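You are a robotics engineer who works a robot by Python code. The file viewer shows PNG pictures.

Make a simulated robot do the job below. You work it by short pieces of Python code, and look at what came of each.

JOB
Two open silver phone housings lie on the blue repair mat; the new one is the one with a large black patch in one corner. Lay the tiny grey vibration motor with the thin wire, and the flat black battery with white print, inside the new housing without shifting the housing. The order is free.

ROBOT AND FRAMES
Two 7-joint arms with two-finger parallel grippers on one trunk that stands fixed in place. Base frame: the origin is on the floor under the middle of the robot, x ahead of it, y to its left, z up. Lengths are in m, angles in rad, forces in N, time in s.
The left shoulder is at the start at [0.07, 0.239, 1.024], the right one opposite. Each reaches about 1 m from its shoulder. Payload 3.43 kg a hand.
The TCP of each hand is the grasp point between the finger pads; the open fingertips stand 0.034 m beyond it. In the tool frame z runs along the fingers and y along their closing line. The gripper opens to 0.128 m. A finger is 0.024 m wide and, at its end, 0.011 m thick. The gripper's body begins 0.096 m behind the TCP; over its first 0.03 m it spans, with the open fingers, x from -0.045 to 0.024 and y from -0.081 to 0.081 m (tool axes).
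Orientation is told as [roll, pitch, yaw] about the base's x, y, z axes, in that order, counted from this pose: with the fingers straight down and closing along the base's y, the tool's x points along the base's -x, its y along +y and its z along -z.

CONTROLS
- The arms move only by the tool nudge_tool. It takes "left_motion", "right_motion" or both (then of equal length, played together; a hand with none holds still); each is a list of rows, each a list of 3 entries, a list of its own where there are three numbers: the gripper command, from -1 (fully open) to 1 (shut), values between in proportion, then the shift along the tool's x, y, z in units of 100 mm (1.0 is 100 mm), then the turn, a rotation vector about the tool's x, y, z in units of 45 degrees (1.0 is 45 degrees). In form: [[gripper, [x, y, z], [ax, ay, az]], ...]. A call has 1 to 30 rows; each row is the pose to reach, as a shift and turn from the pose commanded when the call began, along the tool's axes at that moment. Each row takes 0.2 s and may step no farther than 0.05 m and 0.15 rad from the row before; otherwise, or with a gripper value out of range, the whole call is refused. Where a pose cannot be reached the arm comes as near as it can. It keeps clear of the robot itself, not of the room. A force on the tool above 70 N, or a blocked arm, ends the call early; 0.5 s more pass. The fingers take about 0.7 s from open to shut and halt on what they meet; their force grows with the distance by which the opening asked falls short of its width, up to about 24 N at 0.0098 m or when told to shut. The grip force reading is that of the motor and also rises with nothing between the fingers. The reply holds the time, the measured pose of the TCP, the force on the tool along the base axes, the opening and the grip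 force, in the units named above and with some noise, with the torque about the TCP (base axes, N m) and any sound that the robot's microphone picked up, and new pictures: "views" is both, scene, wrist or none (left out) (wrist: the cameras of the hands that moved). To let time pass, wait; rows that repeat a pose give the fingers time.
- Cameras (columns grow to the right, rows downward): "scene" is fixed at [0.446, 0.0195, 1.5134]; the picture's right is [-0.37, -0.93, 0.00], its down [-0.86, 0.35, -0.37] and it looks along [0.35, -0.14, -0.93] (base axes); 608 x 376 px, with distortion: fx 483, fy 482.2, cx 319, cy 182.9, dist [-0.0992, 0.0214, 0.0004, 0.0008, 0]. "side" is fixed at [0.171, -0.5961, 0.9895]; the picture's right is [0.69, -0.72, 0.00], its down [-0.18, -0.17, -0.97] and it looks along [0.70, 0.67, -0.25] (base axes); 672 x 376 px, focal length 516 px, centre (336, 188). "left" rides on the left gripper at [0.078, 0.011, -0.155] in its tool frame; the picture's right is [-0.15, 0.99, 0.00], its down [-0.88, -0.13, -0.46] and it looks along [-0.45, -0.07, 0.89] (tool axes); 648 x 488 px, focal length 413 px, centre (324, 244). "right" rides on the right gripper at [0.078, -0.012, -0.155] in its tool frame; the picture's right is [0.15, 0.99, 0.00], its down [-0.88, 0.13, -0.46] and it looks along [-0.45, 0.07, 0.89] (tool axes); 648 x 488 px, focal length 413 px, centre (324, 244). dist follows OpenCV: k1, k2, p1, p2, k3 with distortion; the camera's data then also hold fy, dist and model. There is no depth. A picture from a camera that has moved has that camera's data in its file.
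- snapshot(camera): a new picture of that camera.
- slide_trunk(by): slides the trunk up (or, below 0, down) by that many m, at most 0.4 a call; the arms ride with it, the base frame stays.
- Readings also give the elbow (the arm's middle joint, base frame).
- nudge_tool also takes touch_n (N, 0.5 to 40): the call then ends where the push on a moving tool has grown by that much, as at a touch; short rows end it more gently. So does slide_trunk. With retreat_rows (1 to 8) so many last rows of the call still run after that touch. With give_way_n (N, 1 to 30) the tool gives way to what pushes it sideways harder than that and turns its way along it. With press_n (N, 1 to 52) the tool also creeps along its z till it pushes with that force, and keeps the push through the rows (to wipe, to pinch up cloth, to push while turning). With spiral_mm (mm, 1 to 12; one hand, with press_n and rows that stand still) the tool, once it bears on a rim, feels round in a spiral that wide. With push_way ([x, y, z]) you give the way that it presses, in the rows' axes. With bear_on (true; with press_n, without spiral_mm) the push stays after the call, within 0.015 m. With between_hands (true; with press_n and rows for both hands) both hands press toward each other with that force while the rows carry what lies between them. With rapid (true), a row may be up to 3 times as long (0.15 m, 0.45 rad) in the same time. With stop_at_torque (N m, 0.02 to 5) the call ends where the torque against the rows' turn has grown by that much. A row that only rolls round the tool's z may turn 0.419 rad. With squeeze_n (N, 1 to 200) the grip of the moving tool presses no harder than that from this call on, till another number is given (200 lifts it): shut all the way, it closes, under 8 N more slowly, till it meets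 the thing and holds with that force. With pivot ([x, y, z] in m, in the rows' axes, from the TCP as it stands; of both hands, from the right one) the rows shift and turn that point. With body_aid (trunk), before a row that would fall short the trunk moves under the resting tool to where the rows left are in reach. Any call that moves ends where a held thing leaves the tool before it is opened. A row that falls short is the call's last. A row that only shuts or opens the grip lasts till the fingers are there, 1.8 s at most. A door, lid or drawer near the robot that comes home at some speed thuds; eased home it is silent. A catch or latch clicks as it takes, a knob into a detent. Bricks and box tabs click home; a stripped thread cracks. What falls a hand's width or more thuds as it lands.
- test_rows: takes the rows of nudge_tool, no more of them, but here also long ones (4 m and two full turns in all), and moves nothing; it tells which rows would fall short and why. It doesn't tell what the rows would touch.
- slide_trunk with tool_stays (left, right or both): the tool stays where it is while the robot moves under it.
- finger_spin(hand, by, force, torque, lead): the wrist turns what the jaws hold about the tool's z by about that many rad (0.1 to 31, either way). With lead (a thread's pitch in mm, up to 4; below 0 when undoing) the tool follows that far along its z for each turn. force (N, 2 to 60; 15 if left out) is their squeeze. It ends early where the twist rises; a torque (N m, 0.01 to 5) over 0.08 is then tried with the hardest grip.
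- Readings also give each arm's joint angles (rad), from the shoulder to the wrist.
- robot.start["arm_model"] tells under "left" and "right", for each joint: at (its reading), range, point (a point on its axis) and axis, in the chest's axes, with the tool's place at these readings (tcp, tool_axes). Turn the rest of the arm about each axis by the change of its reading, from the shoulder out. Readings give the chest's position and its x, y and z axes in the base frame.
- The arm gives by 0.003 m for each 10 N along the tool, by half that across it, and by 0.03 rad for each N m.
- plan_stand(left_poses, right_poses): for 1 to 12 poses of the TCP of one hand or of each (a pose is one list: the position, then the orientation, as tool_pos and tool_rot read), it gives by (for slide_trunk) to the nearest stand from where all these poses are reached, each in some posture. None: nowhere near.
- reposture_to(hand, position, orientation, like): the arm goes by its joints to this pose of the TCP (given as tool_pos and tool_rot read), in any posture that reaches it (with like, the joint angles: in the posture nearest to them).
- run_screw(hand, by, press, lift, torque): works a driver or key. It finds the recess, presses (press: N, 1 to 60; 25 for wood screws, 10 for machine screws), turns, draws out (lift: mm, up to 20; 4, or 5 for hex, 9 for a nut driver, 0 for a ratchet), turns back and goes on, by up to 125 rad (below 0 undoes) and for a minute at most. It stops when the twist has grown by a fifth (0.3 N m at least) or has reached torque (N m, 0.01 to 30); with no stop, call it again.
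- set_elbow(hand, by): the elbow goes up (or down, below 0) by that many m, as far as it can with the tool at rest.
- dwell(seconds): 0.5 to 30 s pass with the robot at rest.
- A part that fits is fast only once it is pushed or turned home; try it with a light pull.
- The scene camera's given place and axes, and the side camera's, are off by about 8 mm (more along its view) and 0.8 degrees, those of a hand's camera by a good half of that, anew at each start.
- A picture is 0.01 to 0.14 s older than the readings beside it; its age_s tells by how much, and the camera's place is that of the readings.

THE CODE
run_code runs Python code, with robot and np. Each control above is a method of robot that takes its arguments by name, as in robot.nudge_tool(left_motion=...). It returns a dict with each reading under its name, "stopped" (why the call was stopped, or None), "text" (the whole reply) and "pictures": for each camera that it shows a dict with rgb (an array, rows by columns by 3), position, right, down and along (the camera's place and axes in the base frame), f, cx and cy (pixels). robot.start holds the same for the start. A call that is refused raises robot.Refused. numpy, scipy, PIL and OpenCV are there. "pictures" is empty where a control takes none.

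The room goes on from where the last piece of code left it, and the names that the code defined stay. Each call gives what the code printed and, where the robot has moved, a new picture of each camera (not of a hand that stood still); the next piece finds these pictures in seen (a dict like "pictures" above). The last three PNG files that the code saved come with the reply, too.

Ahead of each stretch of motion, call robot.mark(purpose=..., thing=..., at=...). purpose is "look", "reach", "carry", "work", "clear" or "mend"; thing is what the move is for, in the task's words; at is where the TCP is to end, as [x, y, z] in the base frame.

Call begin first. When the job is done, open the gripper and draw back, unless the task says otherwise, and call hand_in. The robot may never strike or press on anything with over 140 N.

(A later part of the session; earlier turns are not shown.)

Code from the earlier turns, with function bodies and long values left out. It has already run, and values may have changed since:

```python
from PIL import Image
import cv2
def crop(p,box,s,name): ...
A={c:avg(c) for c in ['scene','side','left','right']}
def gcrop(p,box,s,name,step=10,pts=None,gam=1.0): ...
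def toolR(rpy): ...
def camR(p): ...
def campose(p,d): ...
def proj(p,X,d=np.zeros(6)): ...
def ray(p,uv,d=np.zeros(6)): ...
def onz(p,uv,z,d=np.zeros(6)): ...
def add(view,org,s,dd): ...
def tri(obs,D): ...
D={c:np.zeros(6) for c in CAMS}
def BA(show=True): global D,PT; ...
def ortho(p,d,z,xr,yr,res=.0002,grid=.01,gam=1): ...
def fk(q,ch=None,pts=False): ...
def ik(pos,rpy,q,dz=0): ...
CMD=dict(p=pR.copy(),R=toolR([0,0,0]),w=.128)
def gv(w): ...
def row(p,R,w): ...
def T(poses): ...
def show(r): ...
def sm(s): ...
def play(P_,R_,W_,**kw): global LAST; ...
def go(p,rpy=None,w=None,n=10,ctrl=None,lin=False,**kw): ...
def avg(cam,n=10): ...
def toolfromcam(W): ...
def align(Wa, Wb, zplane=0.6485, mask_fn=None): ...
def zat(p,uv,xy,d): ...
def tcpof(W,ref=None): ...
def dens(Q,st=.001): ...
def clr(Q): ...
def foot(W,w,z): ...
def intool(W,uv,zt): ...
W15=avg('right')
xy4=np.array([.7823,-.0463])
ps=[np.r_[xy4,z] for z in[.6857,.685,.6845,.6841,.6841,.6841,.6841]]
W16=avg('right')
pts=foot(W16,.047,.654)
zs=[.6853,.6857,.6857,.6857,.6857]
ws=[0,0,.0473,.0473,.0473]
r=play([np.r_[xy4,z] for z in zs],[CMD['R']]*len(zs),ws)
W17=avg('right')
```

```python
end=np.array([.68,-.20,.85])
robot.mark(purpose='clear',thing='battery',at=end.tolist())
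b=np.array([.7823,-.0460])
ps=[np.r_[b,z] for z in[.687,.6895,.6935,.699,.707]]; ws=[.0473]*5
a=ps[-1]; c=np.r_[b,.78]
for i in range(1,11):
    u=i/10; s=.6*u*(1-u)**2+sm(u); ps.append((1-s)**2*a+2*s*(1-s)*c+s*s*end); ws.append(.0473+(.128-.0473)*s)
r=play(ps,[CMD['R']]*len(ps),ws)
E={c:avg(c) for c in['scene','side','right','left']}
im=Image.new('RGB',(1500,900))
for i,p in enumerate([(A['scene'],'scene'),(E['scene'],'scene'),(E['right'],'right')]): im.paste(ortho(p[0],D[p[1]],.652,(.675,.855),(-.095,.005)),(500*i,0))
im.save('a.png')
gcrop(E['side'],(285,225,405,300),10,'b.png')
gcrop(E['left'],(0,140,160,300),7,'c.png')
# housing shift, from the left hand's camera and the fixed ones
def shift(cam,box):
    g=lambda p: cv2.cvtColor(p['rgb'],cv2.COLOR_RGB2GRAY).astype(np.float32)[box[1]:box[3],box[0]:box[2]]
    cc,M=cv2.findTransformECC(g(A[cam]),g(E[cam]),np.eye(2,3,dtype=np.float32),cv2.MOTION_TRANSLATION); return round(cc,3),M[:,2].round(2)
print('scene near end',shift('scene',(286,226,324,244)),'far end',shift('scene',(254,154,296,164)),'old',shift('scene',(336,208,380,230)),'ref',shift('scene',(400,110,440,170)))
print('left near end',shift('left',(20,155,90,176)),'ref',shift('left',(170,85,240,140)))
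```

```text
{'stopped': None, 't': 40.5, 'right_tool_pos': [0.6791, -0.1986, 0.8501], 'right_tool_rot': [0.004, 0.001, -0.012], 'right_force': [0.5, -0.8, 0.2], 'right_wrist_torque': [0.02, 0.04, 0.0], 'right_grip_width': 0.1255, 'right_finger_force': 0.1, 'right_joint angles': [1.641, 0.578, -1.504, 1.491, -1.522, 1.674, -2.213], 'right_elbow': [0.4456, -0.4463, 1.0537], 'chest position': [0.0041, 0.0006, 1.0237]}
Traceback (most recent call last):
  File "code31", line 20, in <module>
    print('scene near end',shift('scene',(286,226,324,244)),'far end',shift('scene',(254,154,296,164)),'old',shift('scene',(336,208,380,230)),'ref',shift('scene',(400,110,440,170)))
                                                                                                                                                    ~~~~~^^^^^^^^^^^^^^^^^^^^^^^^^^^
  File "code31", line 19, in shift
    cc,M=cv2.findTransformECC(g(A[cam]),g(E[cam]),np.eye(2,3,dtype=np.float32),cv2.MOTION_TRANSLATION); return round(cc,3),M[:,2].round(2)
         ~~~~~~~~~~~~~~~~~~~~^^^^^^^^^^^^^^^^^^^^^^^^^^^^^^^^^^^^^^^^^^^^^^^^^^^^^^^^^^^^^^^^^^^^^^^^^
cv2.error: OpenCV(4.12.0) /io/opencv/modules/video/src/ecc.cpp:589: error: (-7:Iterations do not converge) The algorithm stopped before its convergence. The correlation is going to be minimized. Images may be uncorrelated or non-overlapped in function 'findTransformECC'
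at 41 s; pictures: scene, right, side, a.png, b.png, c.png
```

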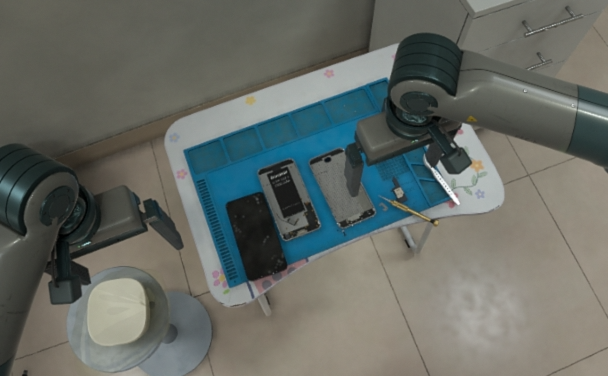

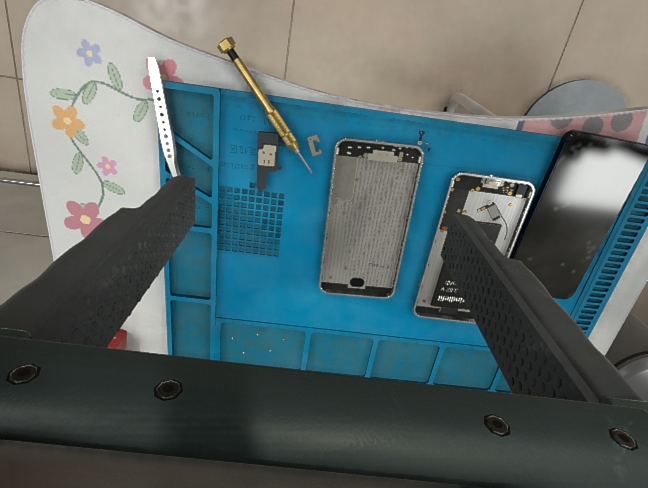

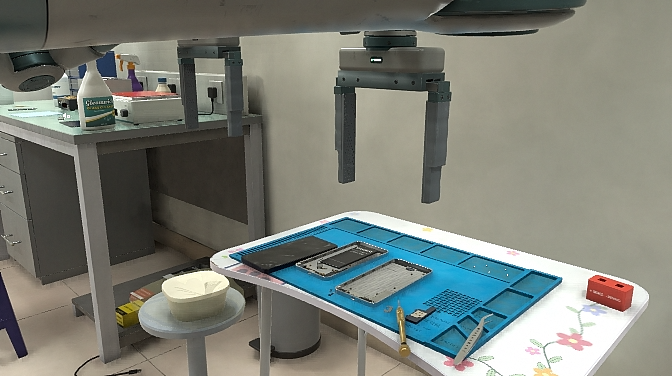

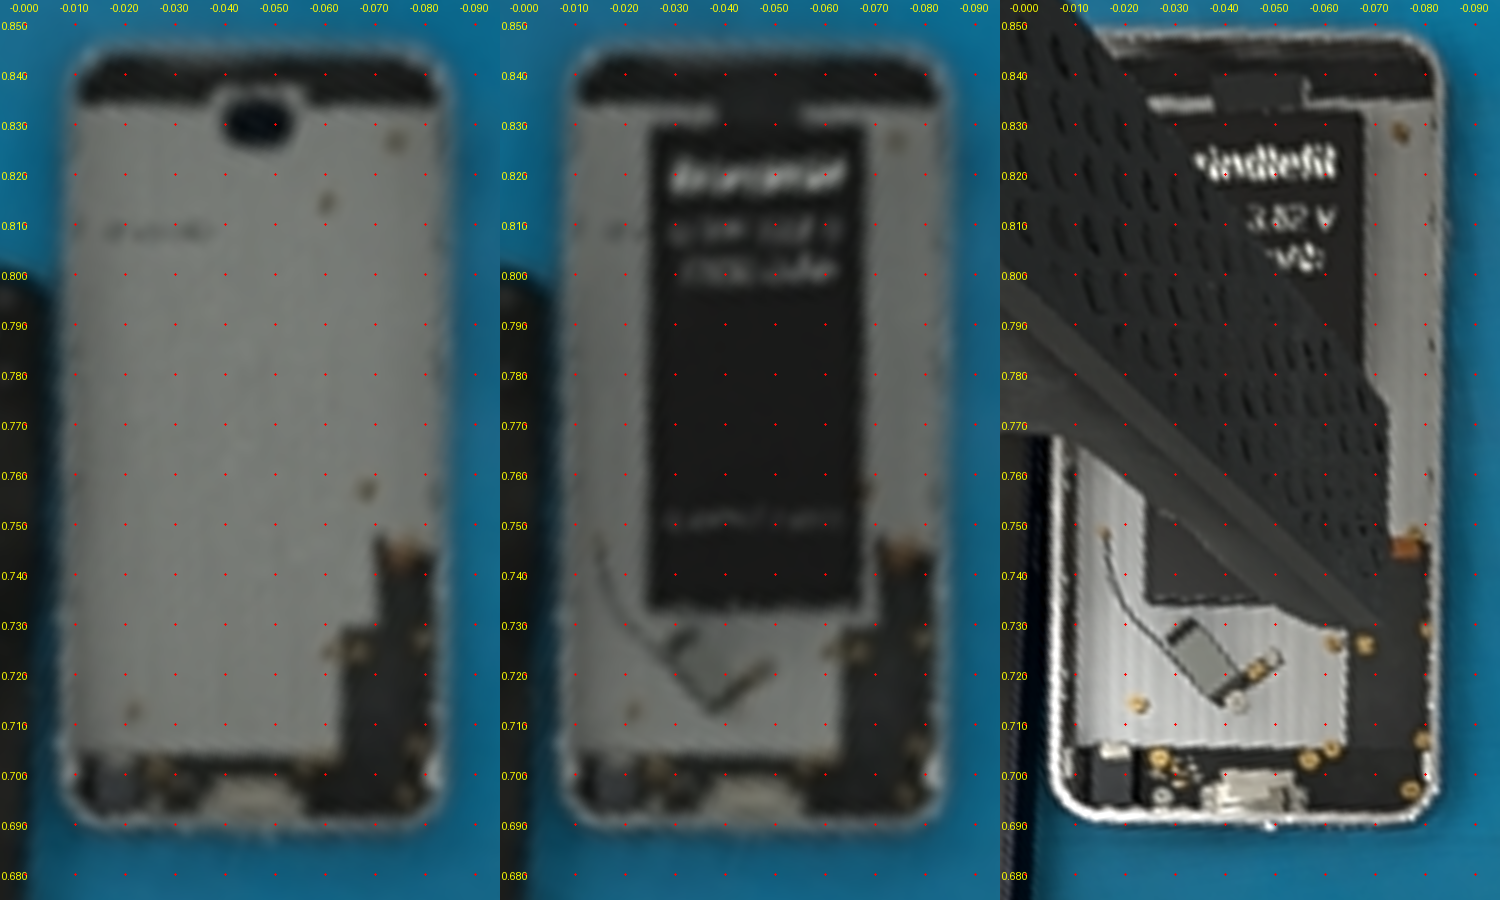

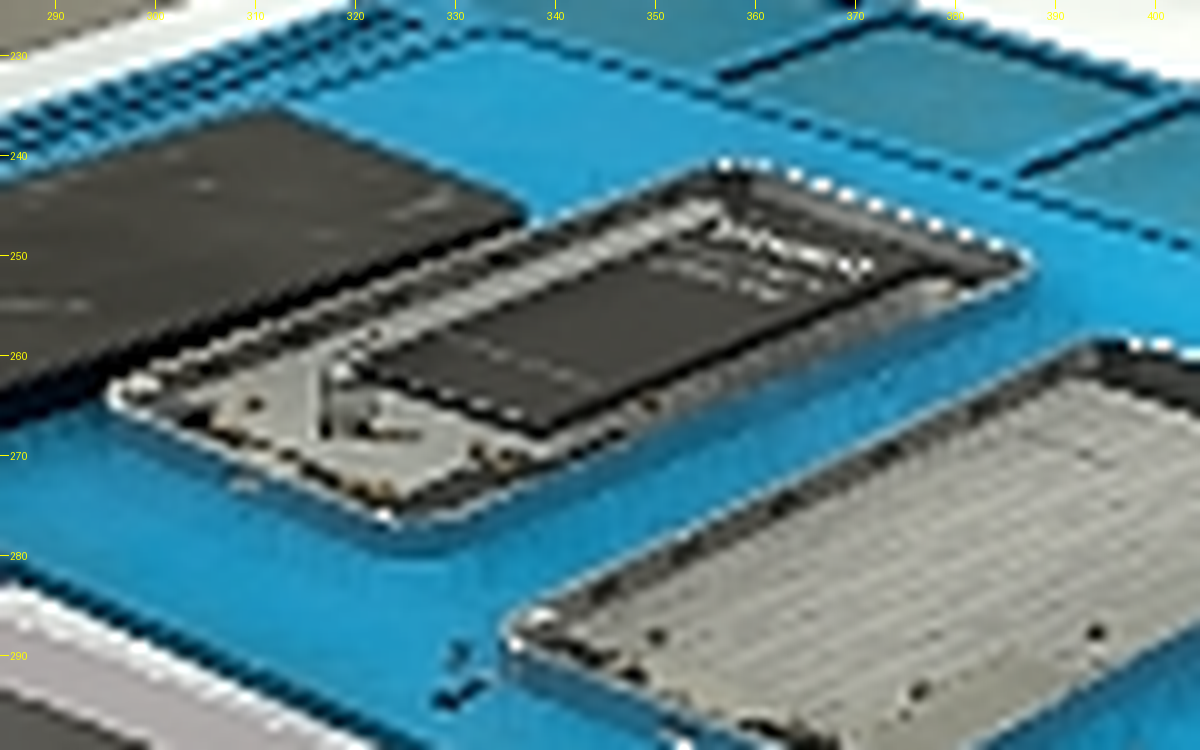

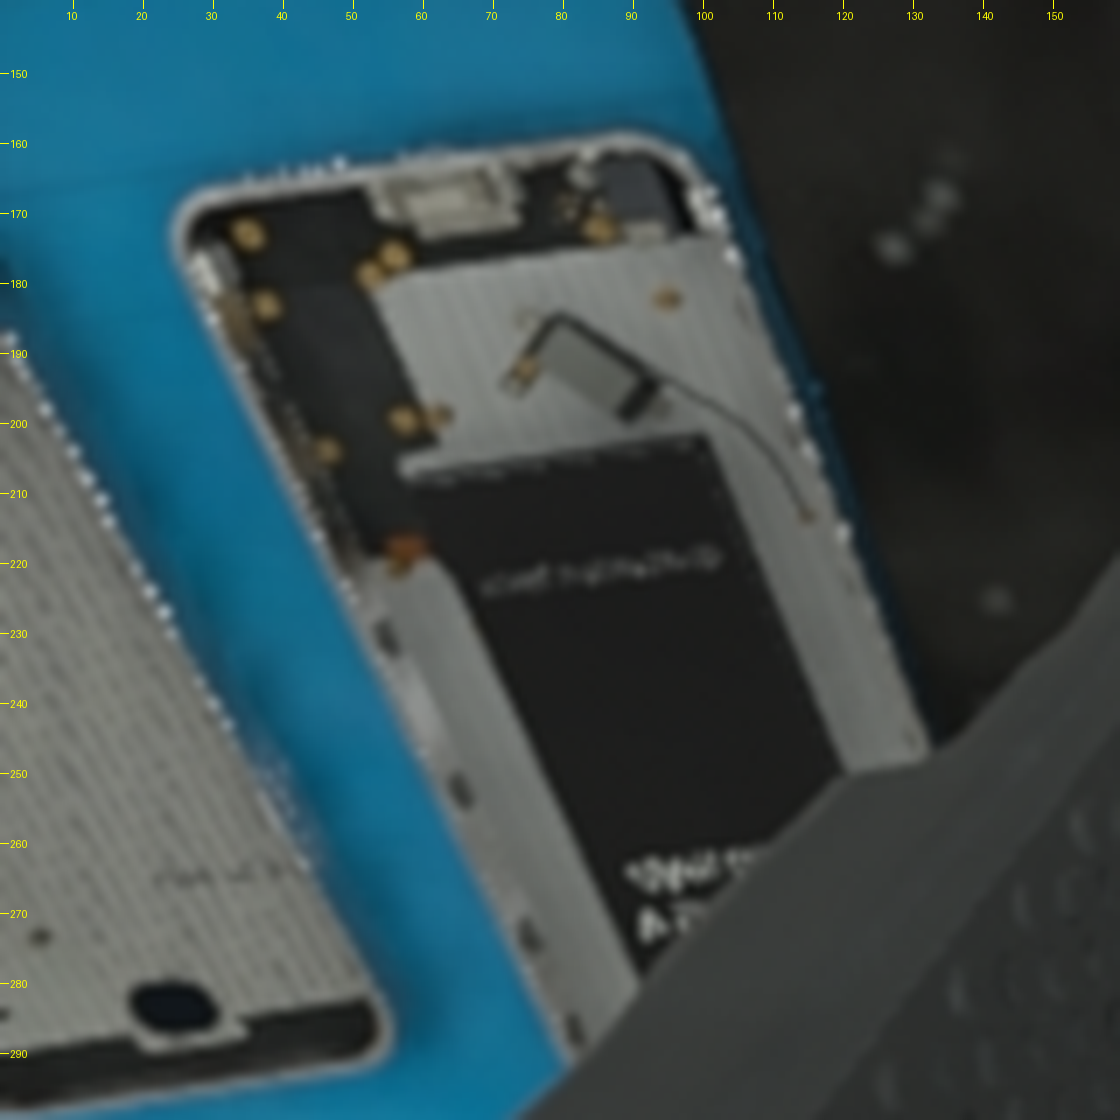

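```python
print('scene near end',shift('scene',(286,228,324,244)),'far end',shift('scene',(254,154,296,164)),'old',shift('scene',(336,208,380,230)))
print('left near end',shift('left',(20,155,90,176)),'ref',shift('left',(170,85,240,140)))
for n,uv,q in[('NR',(540,429),(.7335,-.0675)),('NL',(338,366),(.734,-.0245)),('FR',(928,265),(.8303,-.0685)),('FL',(745,207),(.8306,-.0255))]:
    print(n,zat(E['side'],(285+uv[0]/10,225+uv[1]/10),q,D['side']).round(4))
print('rim',zat(E['side'],(285+878/10,225+203/10),(.8455,-.047),D['side']).round(4),zat(E['side'],(285+385/10,225+517/10),(.692,-.080),D['side']).round(4))
```

```text
scene near end (0.986, array([-0.07, -0.07], dtype=float32)) far end (0.926, array([-0.17,  0.39], dtype=float32)) old (0.969, array([0.08, 0.28], dtype=float32))
left near end (0.962, array([-0.38,  0.26], dtype=float32)) ref (0.995, array([-0.47,  0.18], dtype=float32))
NR [ 0.7333 -0.0673  0.6528]
NL [ 0.7319 -0.0224  0.651 ]
FR [ 0.83   -0.0682  0.6534]
FL [ 0.8306 -0.0255  0.6526]
rim [ 0.844  -0.0452  0.6549] [ 0.6888 -0.0768  0.6551]
at 41 s; pictures: none, as the robot has not moved
```

Request:
hand_in()

```text
Handed in.
```

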